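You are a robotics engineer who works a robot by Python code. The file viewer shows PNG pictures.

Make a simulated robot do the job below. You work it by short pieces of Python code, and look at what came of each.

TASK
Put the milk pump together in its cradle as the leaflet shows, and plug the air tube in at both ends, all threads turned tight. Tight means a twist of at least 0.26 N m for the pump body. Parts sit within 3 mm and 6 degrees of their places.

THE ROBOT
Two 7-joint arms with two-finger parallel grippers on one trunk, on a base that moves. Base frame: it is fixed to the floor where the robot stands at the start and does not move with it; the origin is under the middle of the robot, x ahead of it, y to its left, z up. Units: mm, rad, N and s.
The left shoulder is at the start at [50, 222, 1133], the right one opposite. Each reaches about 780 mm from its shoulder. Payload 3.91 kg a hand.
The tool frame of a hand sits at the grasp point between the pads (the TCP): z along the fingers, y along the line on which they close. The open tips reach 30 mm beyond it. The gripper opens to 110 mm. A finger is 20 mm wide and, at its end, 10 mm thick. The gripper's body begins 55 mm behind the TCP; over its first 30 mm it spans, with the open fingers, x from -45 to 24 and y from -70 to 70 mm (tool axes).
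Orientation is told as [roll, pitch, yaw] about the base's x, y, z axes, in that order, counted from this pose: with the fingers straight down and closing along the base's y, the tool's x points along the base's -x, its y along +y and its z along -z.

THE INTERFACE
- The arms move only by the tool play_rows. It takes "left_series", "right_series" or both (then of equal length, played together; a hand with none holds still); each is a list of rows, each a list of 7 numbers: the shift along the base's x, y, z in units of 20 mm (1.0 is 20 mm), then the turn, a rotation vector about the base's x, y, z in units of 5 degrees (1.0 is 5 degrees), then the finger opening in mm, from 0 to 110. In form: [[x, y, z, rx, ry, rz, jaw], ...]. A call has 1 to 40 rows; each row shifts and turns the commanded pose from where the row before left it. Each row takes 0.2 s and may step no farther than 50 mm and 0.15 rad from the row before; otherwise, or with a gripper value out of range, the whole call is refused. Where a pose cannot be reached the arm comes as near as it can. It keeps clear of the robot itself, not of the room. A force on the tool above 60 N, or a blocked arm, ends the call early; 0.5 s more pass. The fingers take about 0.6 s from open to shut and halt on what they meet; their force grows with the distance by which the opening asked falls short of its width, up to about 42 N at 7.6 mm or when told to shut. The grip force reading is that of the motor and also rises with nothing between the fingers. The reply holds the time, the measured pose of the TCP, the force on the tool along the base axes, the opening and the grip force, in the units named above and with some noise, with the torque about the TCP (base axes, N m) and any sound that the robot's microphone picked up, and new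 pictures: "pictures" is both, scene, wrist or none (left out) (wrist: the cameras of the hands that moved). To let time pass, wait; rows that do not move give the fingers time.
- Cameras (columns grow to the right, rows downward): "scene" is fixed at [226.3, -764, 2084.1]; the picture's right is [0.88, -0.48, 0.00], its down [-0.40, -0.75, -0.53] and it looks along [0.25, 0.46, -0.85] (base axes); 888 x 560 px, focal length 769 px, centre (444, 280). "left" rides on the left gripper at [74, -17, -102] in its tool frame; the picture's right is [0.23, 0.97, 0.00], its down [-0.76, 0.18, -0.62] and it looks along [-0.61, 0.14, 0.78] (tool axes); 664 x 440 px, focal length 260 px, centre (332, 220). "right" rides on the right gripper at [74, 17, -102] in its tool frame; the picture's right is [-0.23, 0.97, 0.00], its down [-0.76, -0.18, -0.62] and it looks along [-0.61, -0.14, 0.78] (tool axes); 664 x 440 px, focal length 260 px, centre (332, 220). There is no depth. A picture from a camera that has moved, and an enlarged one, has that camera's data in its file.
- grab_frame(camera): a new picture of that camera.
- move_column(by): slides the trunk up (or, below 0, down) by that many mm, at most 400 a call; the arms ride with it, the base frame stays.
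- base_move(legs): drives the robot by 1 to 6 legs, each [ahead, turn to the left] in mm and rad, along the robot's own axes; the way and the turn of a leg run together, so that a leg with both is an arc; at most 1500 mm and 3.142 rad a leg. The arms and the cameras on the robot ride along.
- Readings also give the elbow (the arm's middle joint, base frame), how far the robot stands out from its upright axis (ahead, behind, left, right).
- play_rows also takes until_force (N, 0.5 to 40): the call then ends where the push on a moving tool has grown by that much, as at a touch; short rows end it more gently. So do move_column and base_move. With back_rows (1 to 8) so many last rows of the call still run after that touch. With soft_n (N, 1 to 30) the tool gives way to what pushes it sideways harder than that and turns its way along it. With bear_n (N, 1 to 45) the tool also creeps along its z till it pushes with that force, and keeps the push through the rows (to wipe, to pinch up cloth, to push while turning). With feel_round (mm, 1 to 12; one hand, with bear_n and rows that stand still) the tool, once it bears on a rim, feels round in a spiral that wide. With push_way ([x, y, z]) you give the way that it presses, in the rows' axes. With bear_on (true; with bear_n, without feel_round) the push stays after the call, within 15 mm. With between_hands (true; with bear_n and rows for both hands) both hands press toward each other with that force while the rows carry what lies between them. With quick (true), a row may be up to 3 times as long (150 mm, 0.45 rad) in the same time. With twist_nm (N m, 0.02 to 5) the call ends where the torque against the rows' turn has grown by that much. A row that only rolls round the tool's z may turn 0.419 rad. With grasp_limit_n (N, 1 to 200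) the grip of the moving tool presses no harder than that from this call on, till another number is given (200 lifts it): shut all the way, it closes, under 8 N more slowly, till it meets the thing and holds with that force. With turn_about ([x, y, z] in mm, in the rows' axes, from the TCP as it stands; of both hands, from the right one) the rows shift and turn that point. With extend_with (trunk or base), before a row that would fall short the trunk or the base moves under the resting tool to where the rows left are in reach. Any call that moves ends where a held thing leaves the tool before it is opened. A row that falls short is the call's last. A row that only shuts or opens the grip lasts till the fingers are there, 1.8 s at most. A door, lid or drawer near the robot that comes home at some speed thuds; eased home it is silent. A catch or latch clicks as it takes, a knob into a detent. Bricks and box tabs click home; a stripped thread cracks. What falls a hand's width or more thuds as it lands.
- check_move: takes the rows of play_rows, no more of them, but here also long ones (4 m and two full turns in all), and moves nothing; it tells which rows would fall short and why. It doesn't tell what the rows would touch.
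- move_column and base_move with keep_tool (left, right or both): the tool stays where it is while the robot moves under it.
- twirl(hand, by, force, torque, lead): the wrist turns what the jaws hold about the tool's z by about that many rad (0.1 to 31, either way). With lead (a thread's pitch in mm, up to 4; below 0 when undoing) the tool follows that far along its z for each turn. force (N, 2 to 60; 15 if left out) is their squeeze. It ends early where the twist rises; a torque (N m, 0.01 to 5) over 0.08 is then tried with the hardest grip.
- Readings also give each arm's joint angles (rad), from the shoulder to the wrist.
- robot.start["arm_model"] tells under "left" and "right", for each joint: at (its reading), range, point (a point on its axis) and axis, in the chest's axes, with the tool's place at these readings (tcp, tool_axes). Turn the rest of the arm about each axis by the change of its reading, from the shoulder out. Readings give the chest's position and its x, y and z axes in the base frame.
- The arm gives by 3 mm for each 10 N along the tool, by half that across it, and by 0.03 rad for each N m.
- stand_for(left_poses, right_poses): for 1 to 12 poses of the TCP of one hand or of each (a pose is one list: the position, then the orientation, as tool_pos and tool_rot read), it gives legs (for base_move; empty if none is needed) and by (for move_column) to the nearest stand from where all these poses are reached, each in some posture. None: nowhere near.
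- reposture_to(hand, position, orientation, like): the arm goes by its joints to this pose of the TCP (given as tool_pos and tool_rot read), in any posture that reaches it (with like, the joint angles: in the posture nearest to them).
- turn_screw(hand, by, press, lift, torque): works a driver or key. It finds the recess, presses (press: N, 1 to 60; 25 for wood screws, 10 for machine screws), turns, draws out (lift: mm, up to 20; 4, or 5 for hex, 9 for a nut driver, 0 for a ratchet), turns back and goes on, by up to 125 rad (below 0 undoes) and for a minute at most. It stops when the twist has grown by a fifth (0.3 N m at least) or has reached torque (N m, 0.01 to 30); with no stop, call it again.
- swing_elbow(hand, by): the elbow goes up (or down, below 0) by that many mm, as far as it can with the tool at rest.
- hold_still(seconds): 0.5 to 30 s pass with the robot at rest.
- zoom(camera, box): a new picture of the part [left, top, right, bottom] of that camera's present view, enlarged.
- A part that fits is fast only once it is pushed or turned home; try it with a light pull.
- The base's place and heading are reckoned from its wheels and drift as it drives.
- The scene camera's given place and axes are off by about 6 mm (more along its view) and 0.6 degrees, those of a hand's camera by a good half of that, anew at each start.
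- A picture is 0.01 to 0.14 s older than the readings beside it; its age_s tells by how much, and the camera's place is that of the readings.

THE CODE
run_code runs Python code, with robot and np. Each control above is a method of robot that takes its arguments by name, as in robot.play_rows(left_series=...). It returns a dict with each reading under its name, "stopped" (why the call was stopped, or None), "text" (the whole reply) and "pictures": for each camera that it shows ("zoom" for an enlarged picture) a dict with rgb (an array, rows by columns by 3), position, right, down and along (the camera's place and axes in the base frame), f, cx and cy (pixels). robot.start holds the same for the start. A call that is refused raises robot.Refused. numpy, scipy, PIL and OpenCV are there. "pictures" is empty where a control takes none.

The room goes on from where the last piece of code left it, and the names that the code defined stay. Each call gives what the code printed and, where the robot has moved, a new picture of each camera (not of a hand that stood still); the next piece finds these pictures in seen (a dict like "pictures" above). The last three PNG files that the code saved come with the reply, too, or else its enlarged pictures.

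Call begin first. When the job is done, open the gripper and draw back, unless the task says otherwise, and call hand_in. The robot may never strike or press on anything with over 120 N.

Request:
begin()

```text
The code runs in /workdir/runs/start0.
clock: 0.0
left_tool_pos: [386.7, 116.8, 1146.3]
left_tool_rot: [-0.002, 0.0, 0.001]
left_contact_force: [-0.1, -0.3, 0.8]
left_wrist_torque: [-0.03, 0.01, -0.03]
left_finger_gap: 110.1
left_grasp_force: 0.1
left_joint angles: [1.95, 0.583, -1.36, 1.749, -1.162, 1.909, -1.869]
left_elbow: [290.1, 372.8, 1233.1]
right_tool_pos: [306.6, -149.9, 1093.5]
right_tool_rot: [0.0, -0.001, 0.0]
right_contact_force: [-0.6, 0.2, -0.2]
right_wrist_torque: [0.0, 0.03, -0.03]
right_finger_gap: 109.9
right_grasp_force: 0.1
right_joint angles: [1.787, 0.782, -1.218, 2.178, -1.14, 1.881, -1.649]
right_elbow: [268.4, -419.5, 1185.7]
trunk travel left (down, up): [-375.0, 107.0]
robot x, y, heading: [-2.9, 1.1, 0.002]
stands out: [431.0, 293.0, 434.0, 485.0]
chest position: [-0.1, -0.5, 1134.5]
chest axes: [[1.0, 0.0, 0.0], [0.0, 1.0, 0.0], [0.0, 0.0, 1.0]]
at 0 s; pictures: scene, right, left
```

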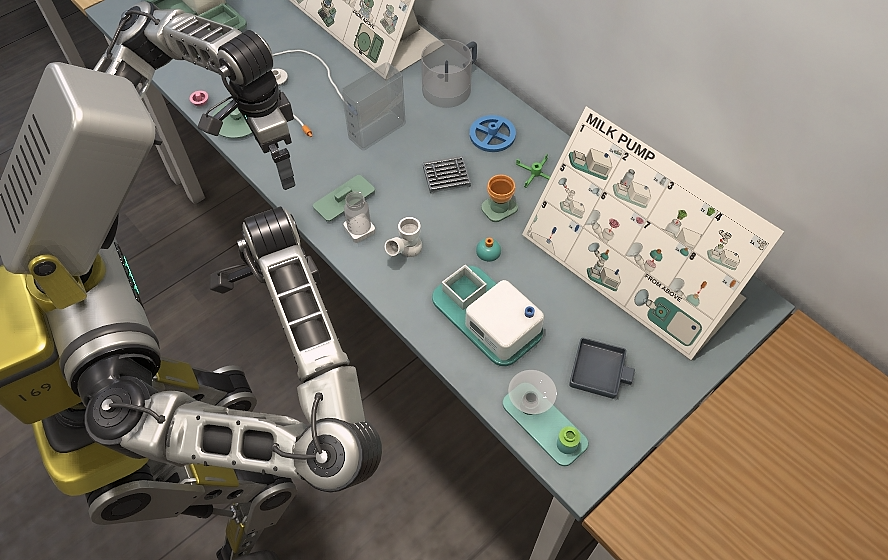

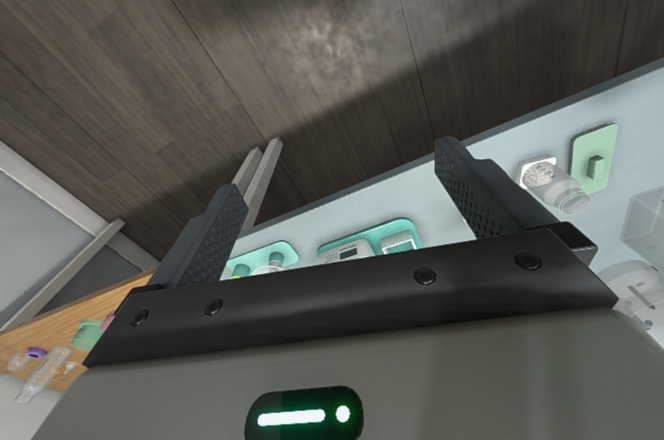

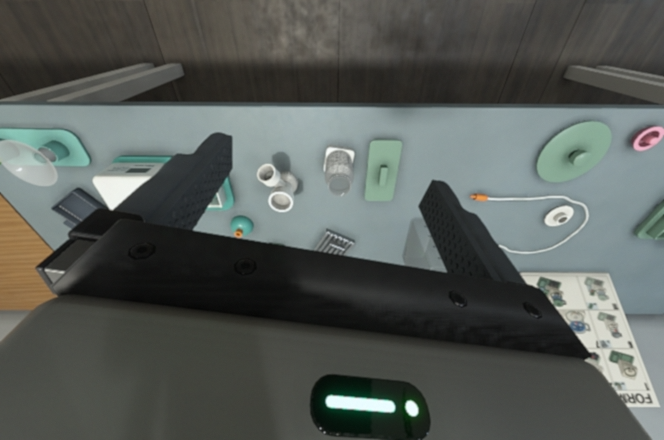

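```python
from PIL import Image
def save(p,name):
    Image.fromarray(p['rgb'].astype(np.uint8)).save(name)
r=robot.zoom(camera='scene',box=[515,95,795,365])
save(r['pictures']['zoom'],'z1.png')
print({k:v for k,v in r['pictures']['zoom'].items() if k!='rgb'}, r['pictures']['zoom']['rgb'].shape)
r=robot.zoom(camera='scene',box=[300,110,560,300])
save(r['pictures']['zoom'],'z2.png')
r=robot.zoom(camera='scene',box=[410,250,670,480])
save(r['pictures']['zoom'],'z3.png')
print(robot.start.keys())
print(robot.start['arm_model'])
```

```text
{'position': array([ 226.3, -764. , 2084.1]), 'right': array([ 0.8794, -0.4761,  0.    ]), 'down': array([-0.4047, -0.7475, -0.5267]), 'along': array([ 0.2508,  0.4632, -0.85  ]), 'f': 1595.6, 'cx': 6.4, 'cy': 383.7, 'age_s': 0.099} (560, 888, 3)
dict_keys(['stopped', 'text', 'clock', 'left_tool_pos', 'left_tool_rot', 'left_contact_force', 'left_wrist_torque', 'left_finger_gap', 'left_grasp_force', 'left_joint angles', 'left_elbow', 'right_tool_pos', 'right_tool_rot', 'right_contact_force', 'right_wrist_torque', 'right_finger_gap', 'right_grasp_force', 'right_joint angles', 'right_elbow', 'trunk travel left (down, up)', 'robot x, y, heading', 'stands out', 'chest position', 'chest axes', 'pictures', 'arm_model'])
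{'left': {'at': [1.94988, 0.58207, -1.35891, 1.74847, -1.16274, 1.90991, -1.86855], 'range': [[-1.15192, 2.96706], [-0.40143, 2.56563], [-2.56563, 2.56563], [0.03491, 2.51327], [-2.86234, 2.86234], [-2.00713, 2.00713], [-3.00197, 3.00197]], 'point': [[50.0, 157.8, 0.0], [50.0, 222.2, 0.0], [119.3, 271.3, 27.6], [289.4, 369.5, 99.9], [331.7, 294.4, 138.1], [386.1, 118.0, 203.4], [386.1, 117.9, 148.4]], 'axis': [[0.0, -1.0, 0.0], [-0.3701, 0.0, 0.929], [-0.776, -0.5498, -0.3091], [0.4693, -0.1757, -0.8654], [-0.2776, 0.9009, -0.3335], [0.9557, 0.2945, -0.0002], [-0.0001, 0.0009, 1.0]], 'slides': [False, False, False, False, False, False, False], 'tcp': [386.1, 117.8, 13.4], 'tool_axes': [[-1.0, -0.0011, -0.0001], [-0.0011, 1.0, -0.0009], [0.0001, -0.0009, -1.0]]}, 'right': {'at': [1.78652, 0.78191, -1.21824, 2.17835, -1.14005, 1.88216, -1.64899], 'range': [[-1.15192, 2.96706], [-0.40143, 2.56563], [-2.56563, 2.56563], [0.03491, 2.51327], [-2.86234, 2.86234], [-2.00713, 2.00713], [-3.00197, 3.00197]], 'point': [[50.0, -157.8, 0.0], [50.0, -222.2, 0.0], [111.9, -285.2, 13.6], [267.7, -418.6, 54.8], [292.4, -335.1, 91.0], [307.0, -149.3, 151.0], [307.0, -149.3, 96.0]], 'axis': [[0.0, -1.0, 0.0], [0.214, 0.0, -0.9768], [0.6931, -0.7047, 0.1518], [-0.4386, -0.2451, 0.8646], [0.0741, 0.949, 0.3065], [-0.9969, 0.0781, -0.0007], [0.0007, 0.0001, -1.0]], 'slides': [False, False, False, False, False, False, False], 'tcp': [307.1, -149.3, -39.0], 'tool_axes': [[-1.0, 0.0, -0.0007], [0.0, 1.0, 0.0001], [0.0007, 0.0001, -1.0]]}}
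at 0 s; pictures: z1.png, z2.png, z3.png
```

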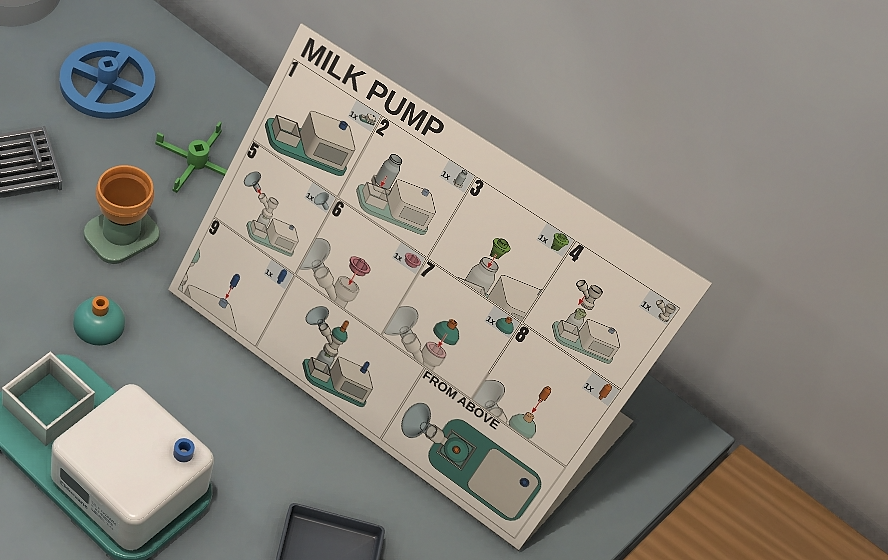

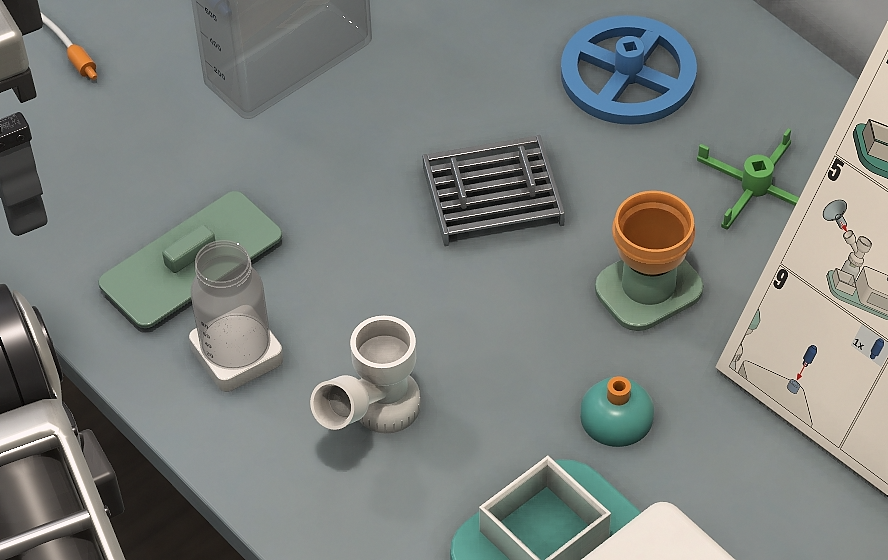

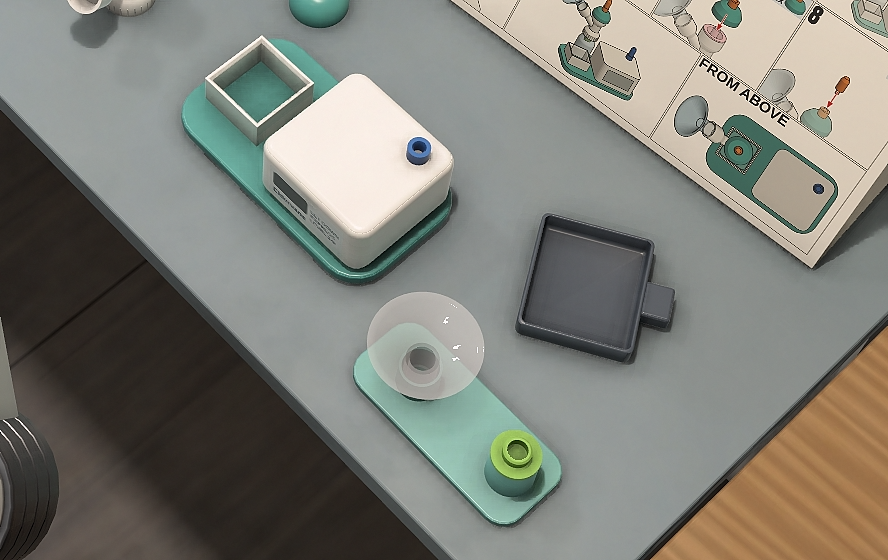

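```python
import cv2
def zoomimg(cam,box,name):
    r=robot.zoom(camera=cam,box=box)
    p=r['pictures']['zoom']; save(p,name); return p
p=zoomimg('scene',[555,130,703,224],'z1.png')
p=zoomimg('scene',[640,170,788,264],'z2.png')
p=zoomimg('scene',[520,170,668,264],'z3.png')
```

```text
at 0 s; pictures: z1.png, z2.png, z3.png
```

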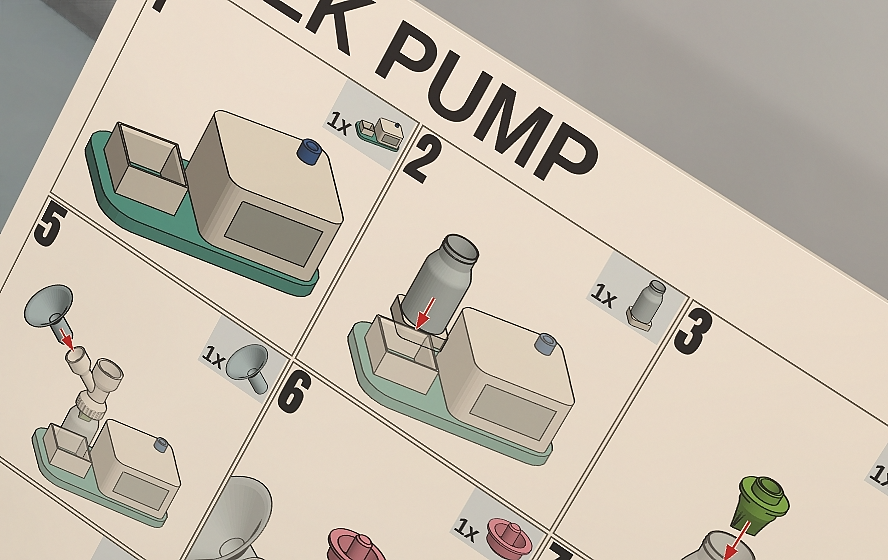

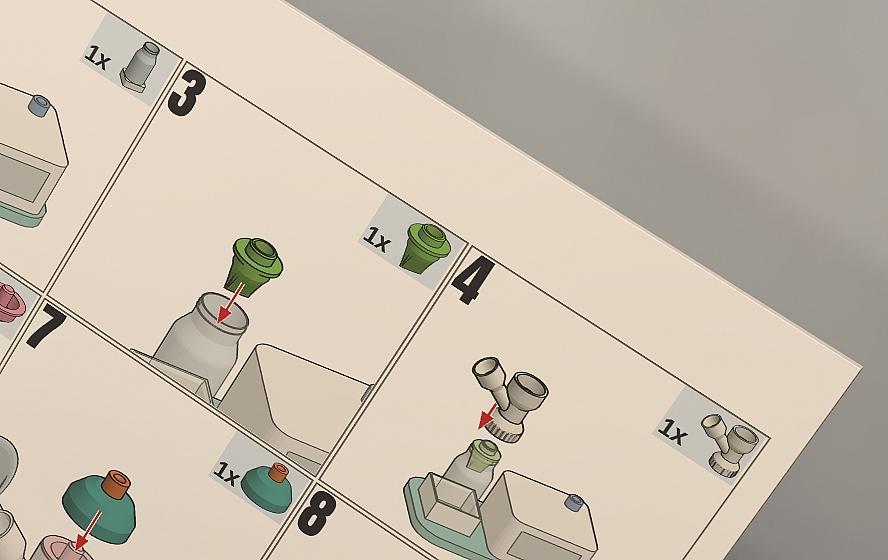

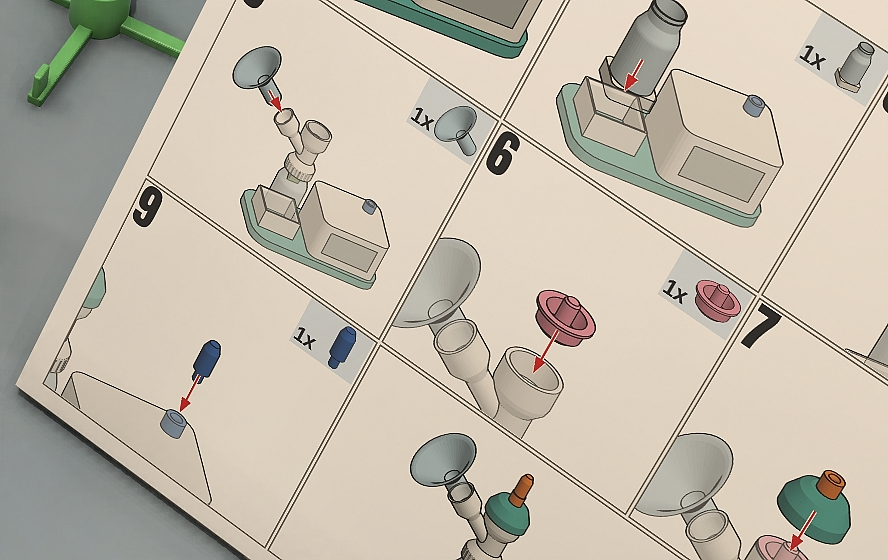

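```python
p=zoomimg('scene',[565,220,713,314],'z1.png')
p=zoomimg('scene',[610,255,758,349],'z2.png')
p=zoomimg('scene',[130,0,430,180],'z3.png')
```

```text
at 0 s; pictures: z1.png, z2.png, z3.png
```

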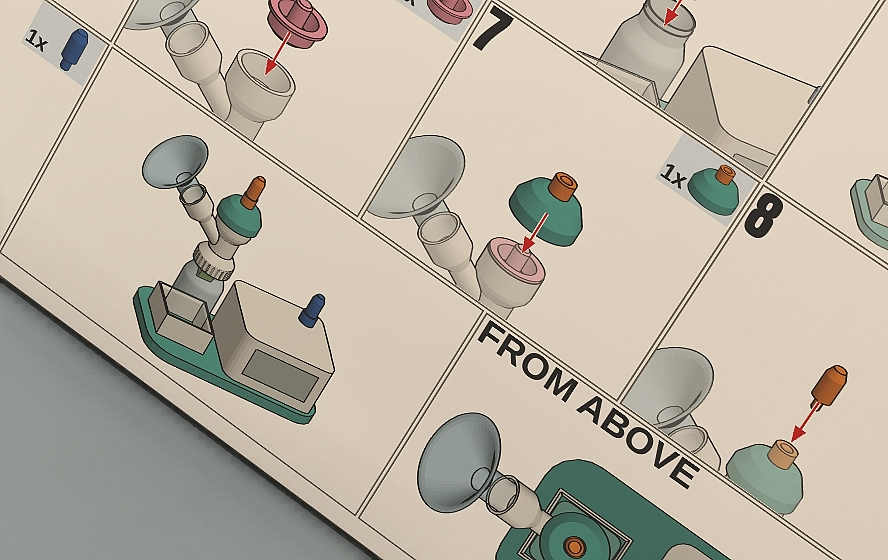

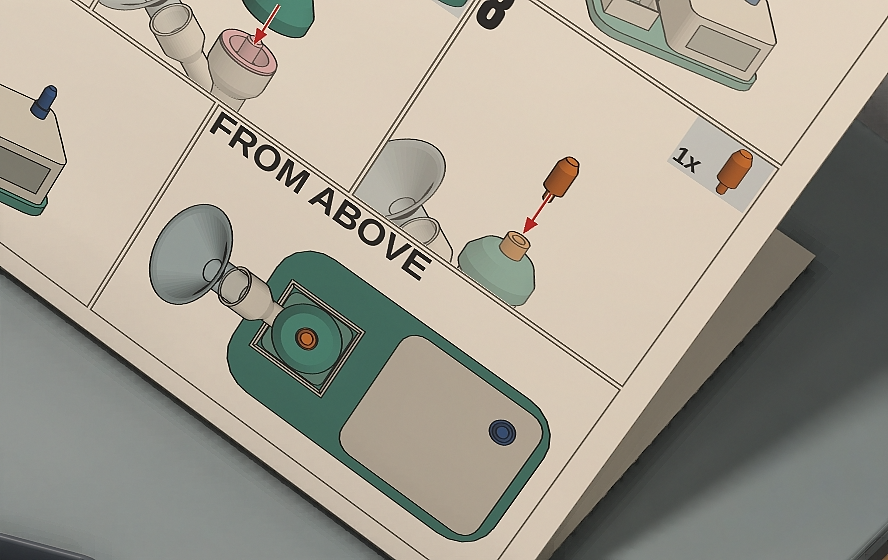

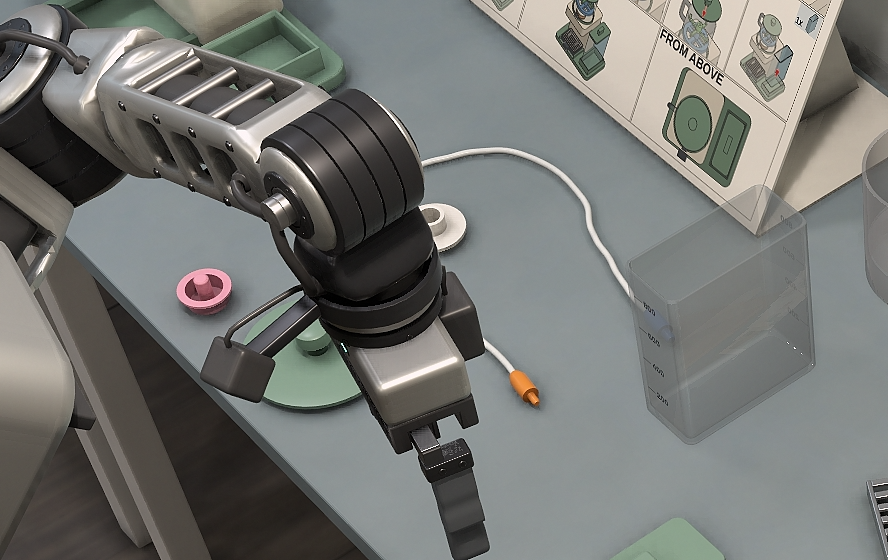

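```python
from scipy.spatial.transform import Rotation as Rot
np.set_printoptions(precision=1,suppress=True,linewidth=160)
def ray(p,u,v):
    d=np.array(p['along'])+(u-p['cx'])/p['f']*np.array(p['right'])+(v-p['cy'])/p['f']*np.array(p['down'])
    return np.array(p['position'],float),d/np.linalg.norm(d)
def atz(p,u,v,z):
    o,d=ray(p,u,v); return o+d*(z-o[2])/d[2]
def tri(*obs):
    A=np.zeros((3,3));b=np.zeros(3);rs=[]
    for p,u,v in obs:
        o,d=ray(p,u,v);M=np.eye(3)-np.outer(d,d);A+=M;b+=M@o;rs.append((o,M))
    X=np.linalg.solve(A,b)
    return X,[round(float(np.linalg.norm(M@(X-o))),1) for o,M in rs]
def proj(p,X):
    d=np.array(X,float)-np.array(p['position']);z=d@np.array(p['along'])
    return np.array([p['cx']+p['f']*(d@np.array(p['right']))/z,p['cy']+p['f']*(d@np.array(p['down']))/z])
S=robot.start['pictures']['scene'];L=robot.start['pictures']['left'];Rr=robot.start['pictures']['right']
print({k:v for k,v in L.items() if k!='rgb'})
print('orange plug',tri((S,307,131),(L,479,197)))
print('pink',tri((S,199,97),(L,648,138)))
print('cap top',tri((S,489,242),(L,239,235)))
print('body top',tri((S,409,226),(L,281,201)))
print('body side',tri((S,394,246),(L,268,175)))
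print('bottle top',tri((S,356,200),(L,339,185)))
print('green lid handle',tri((S,345,194),(L,384,175)))
p=zoomimg('left',[220,120,420,253],'z1.png')
p=zoomimg('left',[450,110,664,252],'z2.png')
p=zoomimg('left',[0,100,240,260],'z3.png')
```

```text
{'position': array([ 311.6,   99.9, 1247.2]), 'right': array([-0.2,  1. , -0. ]), 'down': array([0.8, 0.2, 0.6]), 'along': array([ 0.6,  0.1, -0.8]), 'f': 260.5, 'cx': 332.0, 'cy': 220.0, 'age_s': 0.041}
orange plug (array([533.2, 460.6, 779.8]), [12.8, 12.8])
pink (array([332.3, 441.7, 982. ]), [4.1, 4.1])
cap top (array([736.9, -21. , 802.2]), [10.4, 10.4])
body top (array([599.7,  65.8, 837. ]), [7.3, 7.3])
body side (array([552.4,  37.7, 833.4]), [6.5, 6.5])
bottle top (array([529.3, 160.6, 857. ]), [7.2, 7.2])
green lid handle (array([539.9, 261.8, 758.6]), [8.4, 8.4])
at 0 s; pictures: z1.png, z2.png, z3.png
```

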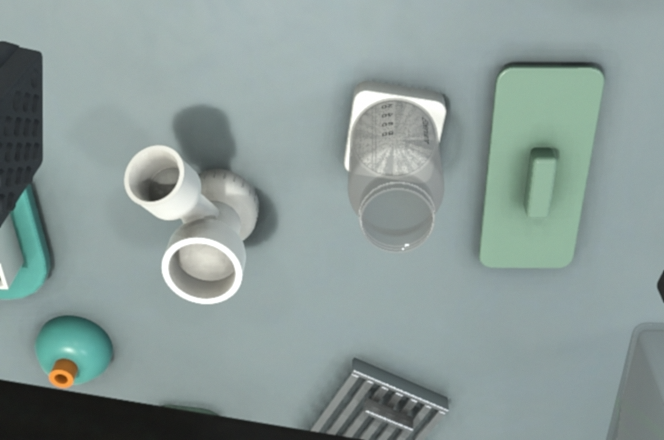

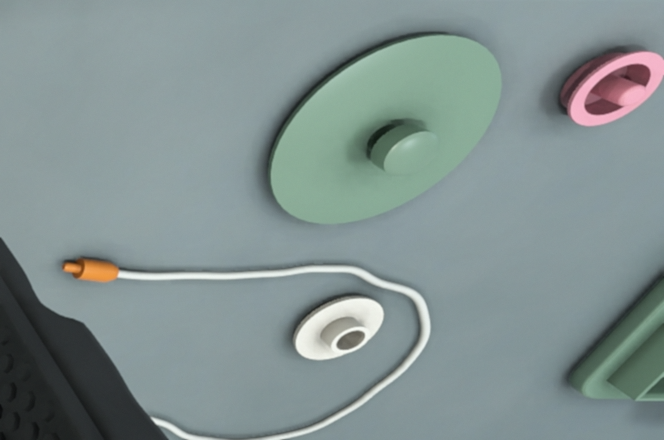

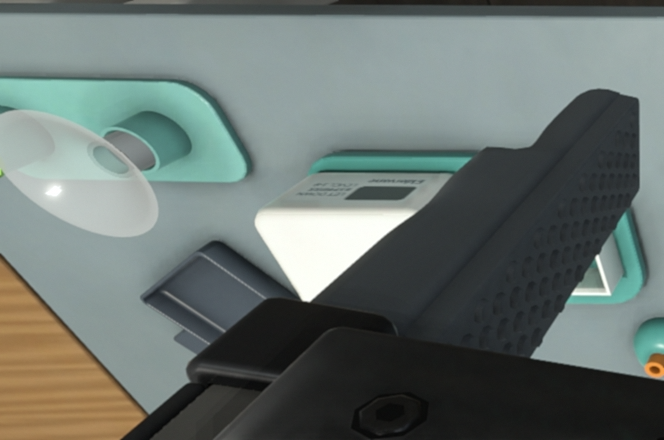

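```python
R0=np.diag([-1.,1.,-1.])
def Rof(rpy): return Rot.from_euler('xyz',rpy).as_matrix()@R0
def rpyof(R): return Rot.from_matrix(R@R0).as_euler('xyz')
def Rdeg(r,p,y): return Rof(np.radians([r,p,y]))
ST={'last':robot.start}
JAW={'left':110.,'right':110.}
def upd(r):
    if 'left_tool_pos' in r or 'right_tool_pos' in r:
        d=dict(ST['last']); d.update(r); ST['last']=d
    return r
def pose(h):
    r=ST['last']; return np.array(r[h+'_tool_pos'],float),Rof(r[h+'_tool_rot'])
def show(h,r=None):
    r=r or ST['last']
    print(h,'pos',np.array(r[h+'_tool_pos']),'rpy',np.degrees(r[h+'_tool_rot']),'F',r[h+'_contact_force'],'T',r[h+'_wrist_torque'],'gap',r[h+'_finger_gap'],'gf',r[h+'_grasp_force'],'stop',r.get('stopped'))
def mkrows(p0,Ra,p1,Rb,jaw,smm=35,srad=0.12,nmin=1):
    dp=np.array(p1,float)-p0; rv=Rot.from_matrix(Rb@Ra.T).as_rotvec()
    n=int(max(nmin,np.ceil(np.linalg.norm(dp)/smm),np.ceil(np.linalg.norm(rv)/srad)))
    return [[*map(float,dp/n/20),*map(float,np.degrees(rv)/n/5),float(jaw)] for _ in range(n)]
def play(h,rows,**kw):
    r=None
    for i in range(0,len(rows),40):
        r=upd(robot.play_rows(**{h+'_series':rows[i:i+40]},**kw))
        JAW[h]=rows[min(i+39,len(rows)-1)][6]
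        if r['stopped']: print('STOPPED:',r['stopped']); break
    return r
def goto(h,p=None,R=None,jaw=None,smm=35,srad=0.12,check=True,**kw):
    p0,Ra=pose(h)
    p=p0 if p is None else p; R=Ra if R is None else R; jaw=JAW[h] if jaw is None else jaw
    rows=mkrows(p0,Ra,p,R,jaw,smm,srad)
    return play(h,rows,**kw)
def chk(h,p,R,frm=None):
    p0,Ra=pose(h)
    rows=mkrows(p0,Ra,p,R,JAW[h],50,0.15)
    r=robot.check_move(**{h+'_series':rows[:40]}); print(r['text']); return r
for nm,(u,v) in dict(edgeL=(10,104),edgeM=(330,103),edgeR=(660,104),pink=(648,138),plug=(479,197),disc=(560,216),lid=(573,153)).items(): print(nm,atz(L,u,v,755))
for nm,(u,v,z) in dict(pocket=(464,285,800),port=(529,311,840),shield=(532,392,830),valve=(569,437,790),corner=(583,518,750),far=(795,308,750),leafL=(523,238,750),leafR=(692,358,750),blue=(351,107,755),orange=(307,131,755),pink=(199,97,765),tank=(360,148,750),orangecup=(501,186,830)).items(): print(nm,atz(S,u,v,z))
print(robot.start['text'])
```

```text
edgeL [ 568.3 -432.2  755. ]
edgeM [435.8 124.3 755. ]
edgeR [303.2 696.4 755. ]
pink [357.6 735.2 755. ]
plug [553.6 496.1 755. ]
disc [557.7 714.6 755. ]
lid [416.5 619.  755. ]
pocket [634.1 -93.  800. ]
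port [ 699.9 -220.7  840. ]
shield [ 622.1 -358.1  830. ]
valve [ 646.8 -448.7  790. ]
corner [ 601.  -571.8  750. ]
far [1204.5 -428.2  750. ]
leafL [816.3 -24.7 750. ]
leafR [ 954.7 -418.5  750. ]
blue [654.2 487.5 755. ]
orange [533. 467. 755.]
pink [348.3 678.7 765. ]
tank [620.1 366.1 750. ]
orangecup [809.6  64.9 830. ]
clock: 0.0
left_tool_pos: [386.7, 116.8, 1146.3]
left_tool_rot: [-0.002, 0.0, 0.001]
left_contact_force: [-0.1, -0.3, 0.8]
left_wrist_torque: [-0.03, 0.01, -0.03]
left_finger_gap: 110.1
left_grasp_force: 0.1
left_joint angles: [1.95, 0.583, -1.36, 1.749, -1.162, 1.909, -1.869]
left_elbow: [290.1, 372.8, 1233.1]
right_tool_pos: [306.6, -149.9, 1093.5]
right_tool_rot: [0.0, -0.001, 0.0]
right_contact_force: [-0.6, 0.2, -0.2]
right_wrist_torque: [0.0, 0.03, -0.03]
right_finger_gap: 109.9
right_grasp_force: 0.1
right_joint angles: [1.787, 0.782, -1.218, 2.178, -1.14, 1.881, -1.649]
right_elbow: [268.4, -419.5, 1185.7]
trunk travel left (down, up): [-375.0, 107.0]
robot x, y, heading: [-2.9, 1.1, 0.002]
stands out: [431.0, 293.0, 434.0, 485.0]
chest position: [-0.1, -0.5, 1134.5]
chest axes: [[1.0, 0.0, 0.0], [0.0, 1.0, 0.0], [0.0, 0.0, 1.0]]
at 0 s; pictures: none, as the robot has not moved
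```

```python
TH=np.radians(13.2)
EA=np.array([np.cos(TH),np.sin(TH),0]);EB=np.array([-np.sin(TH),np.cos(TH),0]);EZ=np.array([0,0,1.])
def W(a,b,z): return a*EA+b*EB+z*EZ
def AB(p): p=np.array(p,float); return np.array([p@EA,p@EB,p[2]])
def RT(r,p,y): return Rot.from_euler('z',TH).as_matrix()@Rdeg(r,p,y)
x,y,hd=ST['last']['robot x, y, heading']
t=W(185,-150,0); ang=np.arctan2(t[1]-y,t[0]-x); d=np.hypot(t[1]-y,t[0]-x)
r=upd(robot.base_move(legs=[[0,float(ang-hd)],[float(d),0],[0,float(TH-ang)]]))
print(r['text'])
```

```text
clock: 5.0
left_tool_pos: [560.7, 97.9, 1146.7]
left_tool_rot: [-0.001, -0.001, 0.233]
left_contact_force: [-0.5, 0.7, 0.7]
left_wrist_torque: [0.02, -0.01, 0.03]
left_finger_gap: 110.1
left_grasp_force: 0.1
left_joint angles: [1.95, 0.583, -1.358, 1.751, -1.162, 1.909, -1.868]
left_elbow: [412.4, 323.0, 1230.7]
right_tool_pos: [545.9, -178.7, 1094.7]
right_tool_rot: [0.001, 0.0, 0.231]
right_contact_force: [-0.3, 0.0, -0.7]
right_wrist_torque: [0.02, -0.03, 0.0]
right_finger_gap: 109.9
right_grasp_force: 0.2
right_joint angles: [1.787, 0.78, -1.216, 2.18, -1.14, 1.883, -1.646]
right_elbow: [568.1, -450.3, 1189.2]
trunk travel left (down, up): [-375.0, 107.0]
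robot x, y, heading: [208.6, -103.0, 0.229]
stands out: [431.0, 293.0, 434.0, 485.0]
chest position: [213.1, -104.7, 1133.5]
chest axes: [[0.9734, 0.2293, 0.0], [-0.2293, 0.9734, 0.0002], [0.0, -0.0002, 1.0]]
at 5 s; pictures: scene, right, left
```

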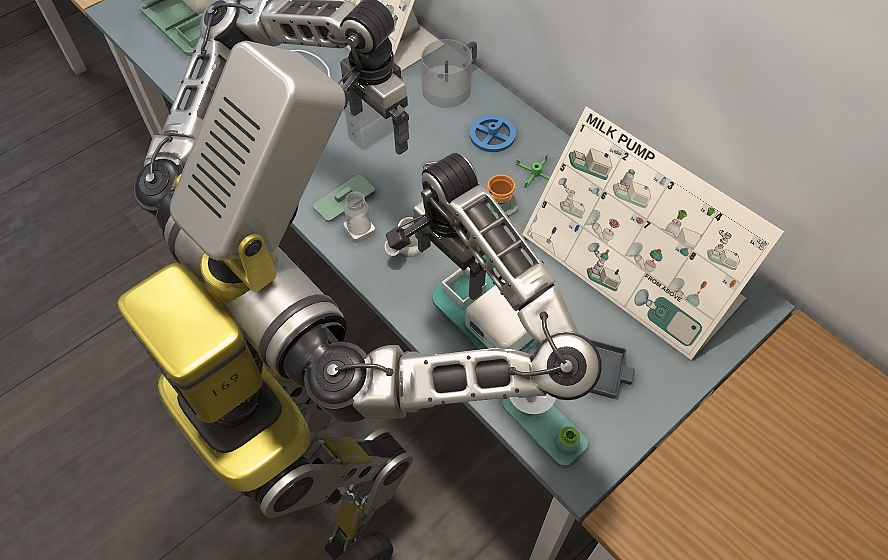

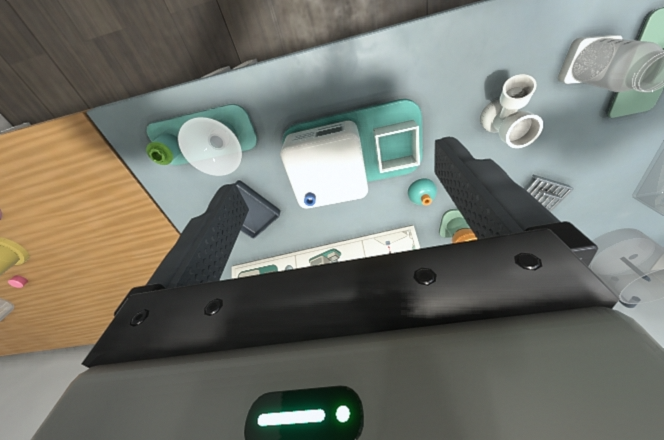

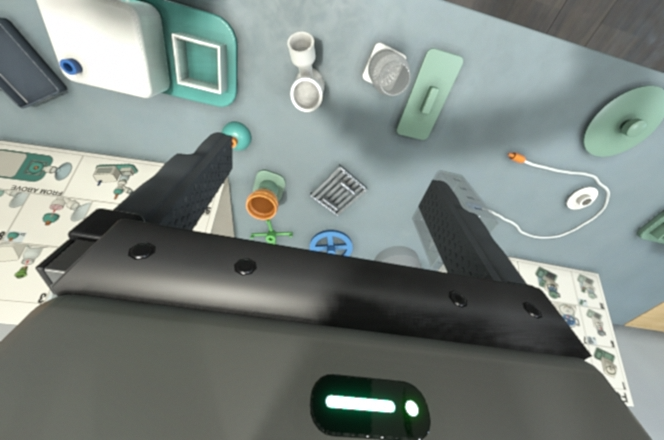

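```python
import time
L1=seen['left'];R1=seen['right']
for nm,(l,rr) in dict(port=((68,66),(310,199)),capport=((234,143),(427,201)),bodytop=((307,94),(524,131)),side=((301,42),(520,86)),bottle=((396,80),(648,72))).items():
    X,e=tri((L1,*l),(R1,*rr)); print(nm,X,AB(X),e)
def look(cam,X,half,base=None,minw=111):
    # zoom round 3D point X, half = half height of the window in mm
    if base is None: base=robot.grab_frame(camera=cam)['pictures'][cam]
    u,v=proj(base,X); z=(np.array(X)-base['position'])@base['along']
    H,Wd=base['rgb'].shape[:2]
    hh=max(half*base['f']/z,minw/2*H/Wd); hw=hh*Wd/H
    hw=min(hw,Wd/2);hh=min(hh,H/2)
    u=np.clip(u,hw,Wd-hw);v=np.clip(v,hh,H-hh)
    box=[int(round(u-hw)),int(round(v-hh)),int(round(u+hw)),int(round(v+hh))]
    p=robot.zoom(camera=cam,box=box)['pictures']['zoom']; p['cam']=cam; p['box']=box
    return p
def sheet(ims,name,cols=2,scale=1.0):
    ims=[(i['rgb'] if isinstance(i,dict) else i) for i in ims]
    h=max(i.shape[0] for i in ims);w=max(i.shape[1] for i in ims)
    rows=int(np.ceil(len(ims)/cols)); out=np.zeros((rows*h,cols*w,3),np.uint8)
    for k,i in enumerate(ims): out[(k//cols)*h:(k//cols)*h+i.shape[0],(k%cols)*w:(k%cols)*w+i.shape[1]]=i
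    if scale!=1: out=cv2.resize(out,None,fx=scale,fy=scale,interpolation=cv2.INTER_AREA)
    Image.fromarray(out).save(name)
t0=time.time()
a=zoomimg('right',[270,90,460,216],'z1.png'); b=zoomimg('right',[130,90,280,189],'z2.png'); c=zoomimg('left',[260,20,430,133],'z3.png')
print(time.time()-t0)
print({k:v for k,v in a.items() if k!='rgb'})
print(repr(a['position'].tolist()),a['right'].tolist(),R1['position'].tolist(),R1['right'].tolist())
```

```text
port [ 689.6 -212.1  868.3] [ 622.9 -364.   868.3] [0.0, 0.0]
capport [728.7 -10.1 812.6] [ 707.1 -176.2  812.6] [1.8, 1.8]
bodytop [588.8  71.8 856.6] [589.6 -64.5 856.6] [1.0, 1.0]
side [536.2  42.  857.3] [531.7 -81.6 857.3] [0.2, 0.2]
bottle [518.6 168.4 869.8] [543.4  45.6 869.8] [0.9, 0.9]
3.2681610584259033
{'position': array([ 469.4, -179.8, 1195.4]), 'right': array([-0.,  1.,  0.]), 'down': array([0.8, 0. , 0.6]), 'along': array([ 0.6,  0. , -0.8]), 'f': 909.8, 'cx': 216.8, 'cy': 454.0, 'age_s': 0.049}
[469.4, -179.8, 1195.4] [-0.0033, 1.0, 0.0005] [469.4, -179.8, 1195.4] [-0.0033, 1.0, 0.0005]
at 5 s; pictures: z1.png, z2.png, z3.png
```

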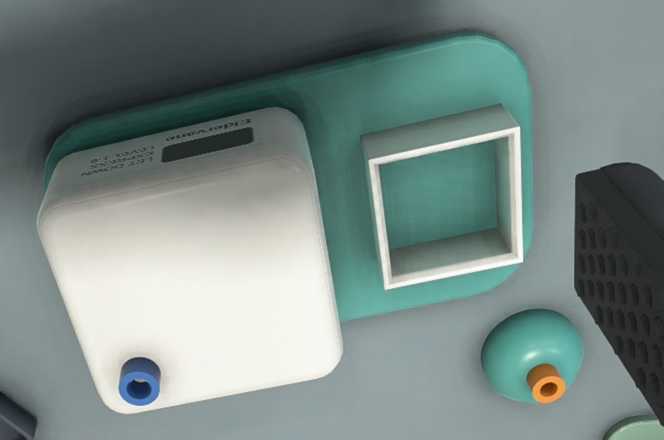

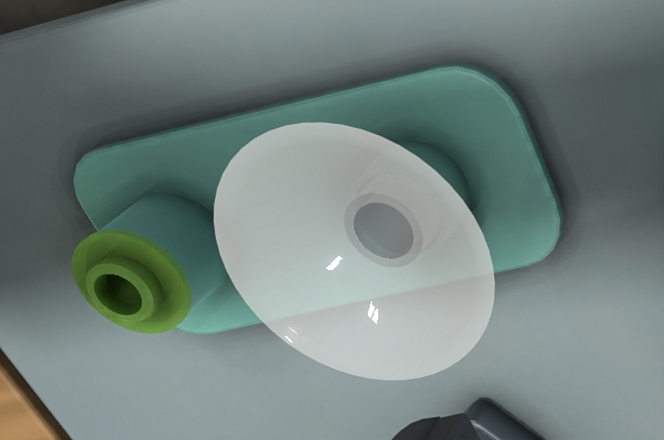

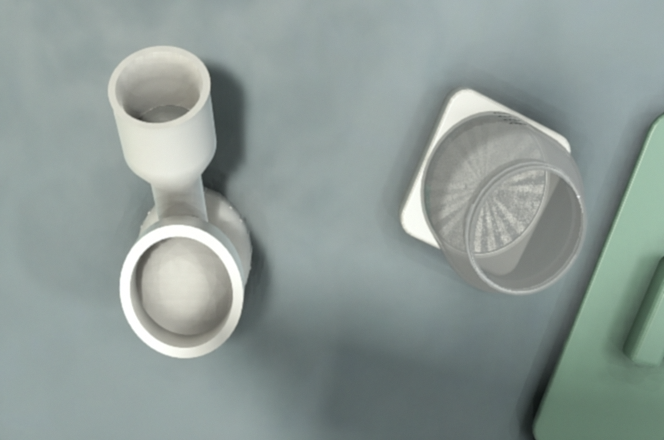

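```python
goto('left',W(540,130,1120),RT(0,0,0)); show('left')
FE=dict(port=W(623,-364,868),cap=W(707,-176,812),pocket=W(595,-230,815))
VIEWS=[]
def survey(h,feats,tag=''):
    upd(robot.hold_still(seconds=0.5))
    base=robot.grab_frame(camera=h)['pictures'][h]; base['cam']=h
    v=dict(h=h,base=base,pose=pose(h),tag=tag)
    for k,(X,half) in feats.items():
        u,w=proj(base,X)
        if 0<u<664 and 0<w<300: v[k]=look(h,X,half,base)
    VIEWS.append(v); return v
fe={'port':(FE['port'],20),'cap':(FE['cap'],30),'pocket':(FE['pocket'],55)}
for (a,b,z,rr) in [(600,-290,1000,(0,0,0)),(620,-330,1000,(0,0,55)),(610,-230,1000,(0,0,-60)),(620,-250,990,(0,10,-120))]:
    r=goto('right',W(a,b,z),RT(*rr)); show('right'); print(r['right_joint angles'])
    survey('right',fe)
sheet([v['base'] for v in VIEWS],'z1.png')
```

```text
left pos [ 496.9  252.7 1120. ] rpy [-0.2 -0.1 13.3] F [-0.1, -0.3, 0.7] T [-0.01, 0.02, 0.02] gap 110.1 gf 0.1 stop None
right pos [ 648.5 -146.7  999.7] rpy [ 0.1  0.1 13.3] F [0.3, 0.2, 0.4] T [0.04, -0.01, 0.02] gap 109.9 gf 0.1 stop None
[1.665, 0.7, -1.499, 1.874, -1.459, 1.677, -1.96]
right pos [ 679.  -177.7 1001.7] rpy [-0.1  0.1 66.1] F [0.3, -0.4, 0.1] T [0.02, -0.01, -0.01] gap 109.9 gf 0.1 stop None
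[1.52, 0.757, -1.321, 1.81, -1.557, 1.789, -3.016]
right pos [643.3 -84.3 997.8] rpy [ -0.1  -0.5 -47.3] F [-0.2, 0.4, 0.1] T [-0.01, -0.01, -0.01] gap 109.9 gf 0.1 stop None
[1.531, 0.478, -1.342, 1.756, -1.571, 1.791, -0.81]
right pos [ 662.5 -101.4  990.1] rpy [  -0.1   10.3 -106.9] F [0.4, -0.3, 1.0] T [0.0, -0.01, 0.0] gap 109.9 gf 0.1 stop None
[1.468, 0.637, -1.299, 1.847, -1.62, 1.618, 0.147]
at 18 s; pictures: scene, right, left, z1.png
```

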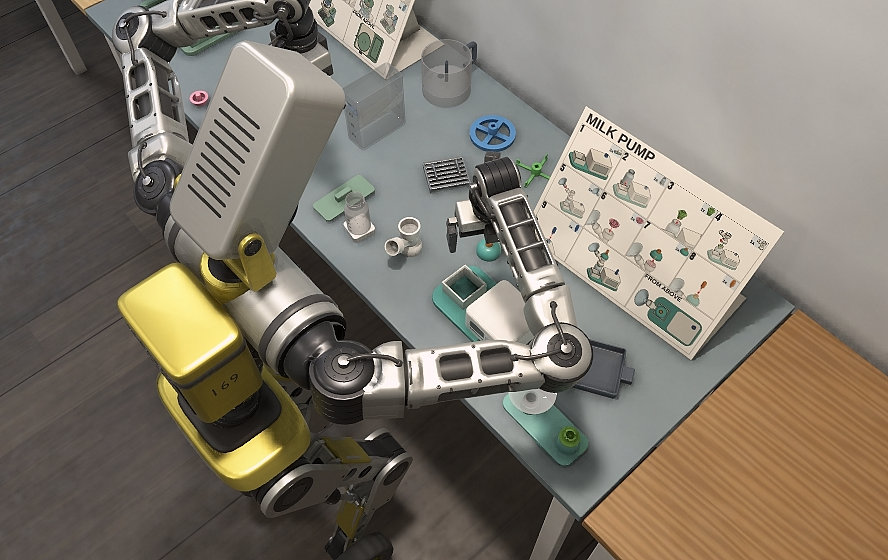

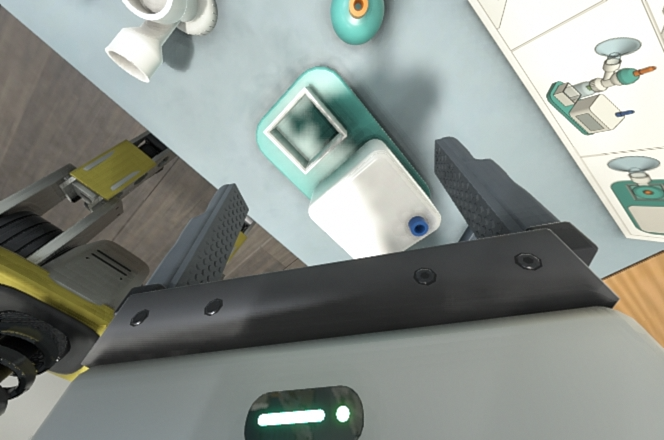

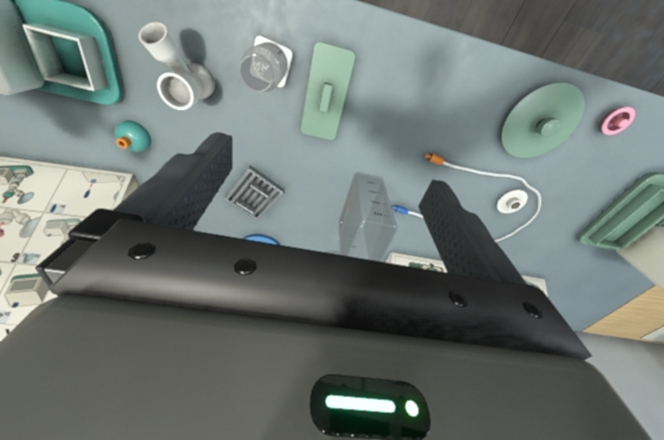

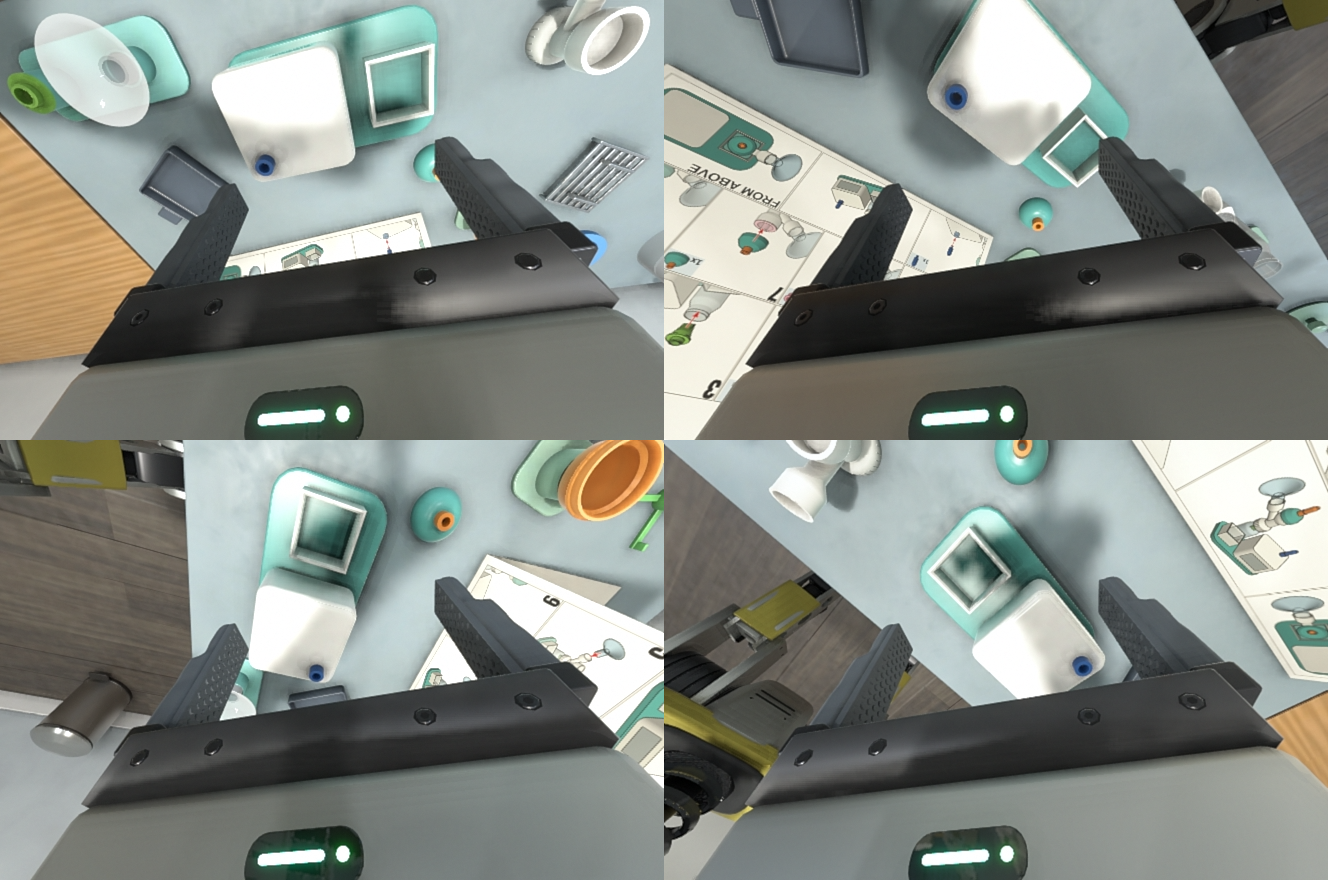

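```python
for (a,b,z,rr) in [(600,-270,960,(0,-25,-70)),(590,-270,970,(25,0,-20)),(640,-270,980,(-20,15,0)),(590,-290,960,(0,-20,10))]:
    r=goto('right',W(a,b,z),RT(*rr)); show('right'); print(AB(pose('right')[0]),r['right_joint angles'])
    survey('right',fe)
blank=np.zeros((440,664,3),np.uint8)
sheet([v.get('port',blank) for v in VIEWS],'z1.png',4,0.5)
sheet([v.get('cap',blank) for v in VIEWS],'z2.png',4,0.5)
sheet([v.get('pocket',blank) for v in VIEWS],'z3.png',4,0.5)
```

```text
right pos [ 645.3 -126.9  961.2] rpy [  0.2 -25.  -56.7] F [-0.1, -0.7, 0.4] T [0.01, 0.02, -0.01] gap 109.9 gf 0.0 stop None
[ 599.3 -270.9  961.2] [1.792, 0.407, -1.817, 1.864, -1.628, 1.747, -0.499]
right pos [ 636.9 -130.   971. ] rpy [25.2 -0.1 -6.5] F [0.4, -0.4, 0.5] T [0.02, 0.01, -0.02] gap 109.9 gf 0.2 stop None
[ 590.4 -272.   971. ] [1.651, 0.942, -1.616, 2.084, -1.485, 1.127, -1.663]
right pos [ 683.8 -115.7  980.2] rpy [-20.1  15.4  13.3] F [0.0, -0.4, 0.1] T [0.01, 0.0, -0.02] gap 109.9 gf 0.1 stop None
[ 639.3 -268.8  980.2] [1.808, 0.278, -1.854, 1.337, -1.267, 1.857, -2.18]
right pos [ 639.8 -147.   958.4] rpy [  0.1 -20.1  22.9] F [0.0, 0.0, 0.2] T [-0.01, -0.01, 0.01] gap 109.9 gf 0.1 stop None
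[ 589.3 -289.2  958.4] [1.841, 0.817, -1.836, 2.203, -1.796, 1.286, -1.885]
at 29 s; pictures: scene, right, z1.png, z2.png, z3.png
```

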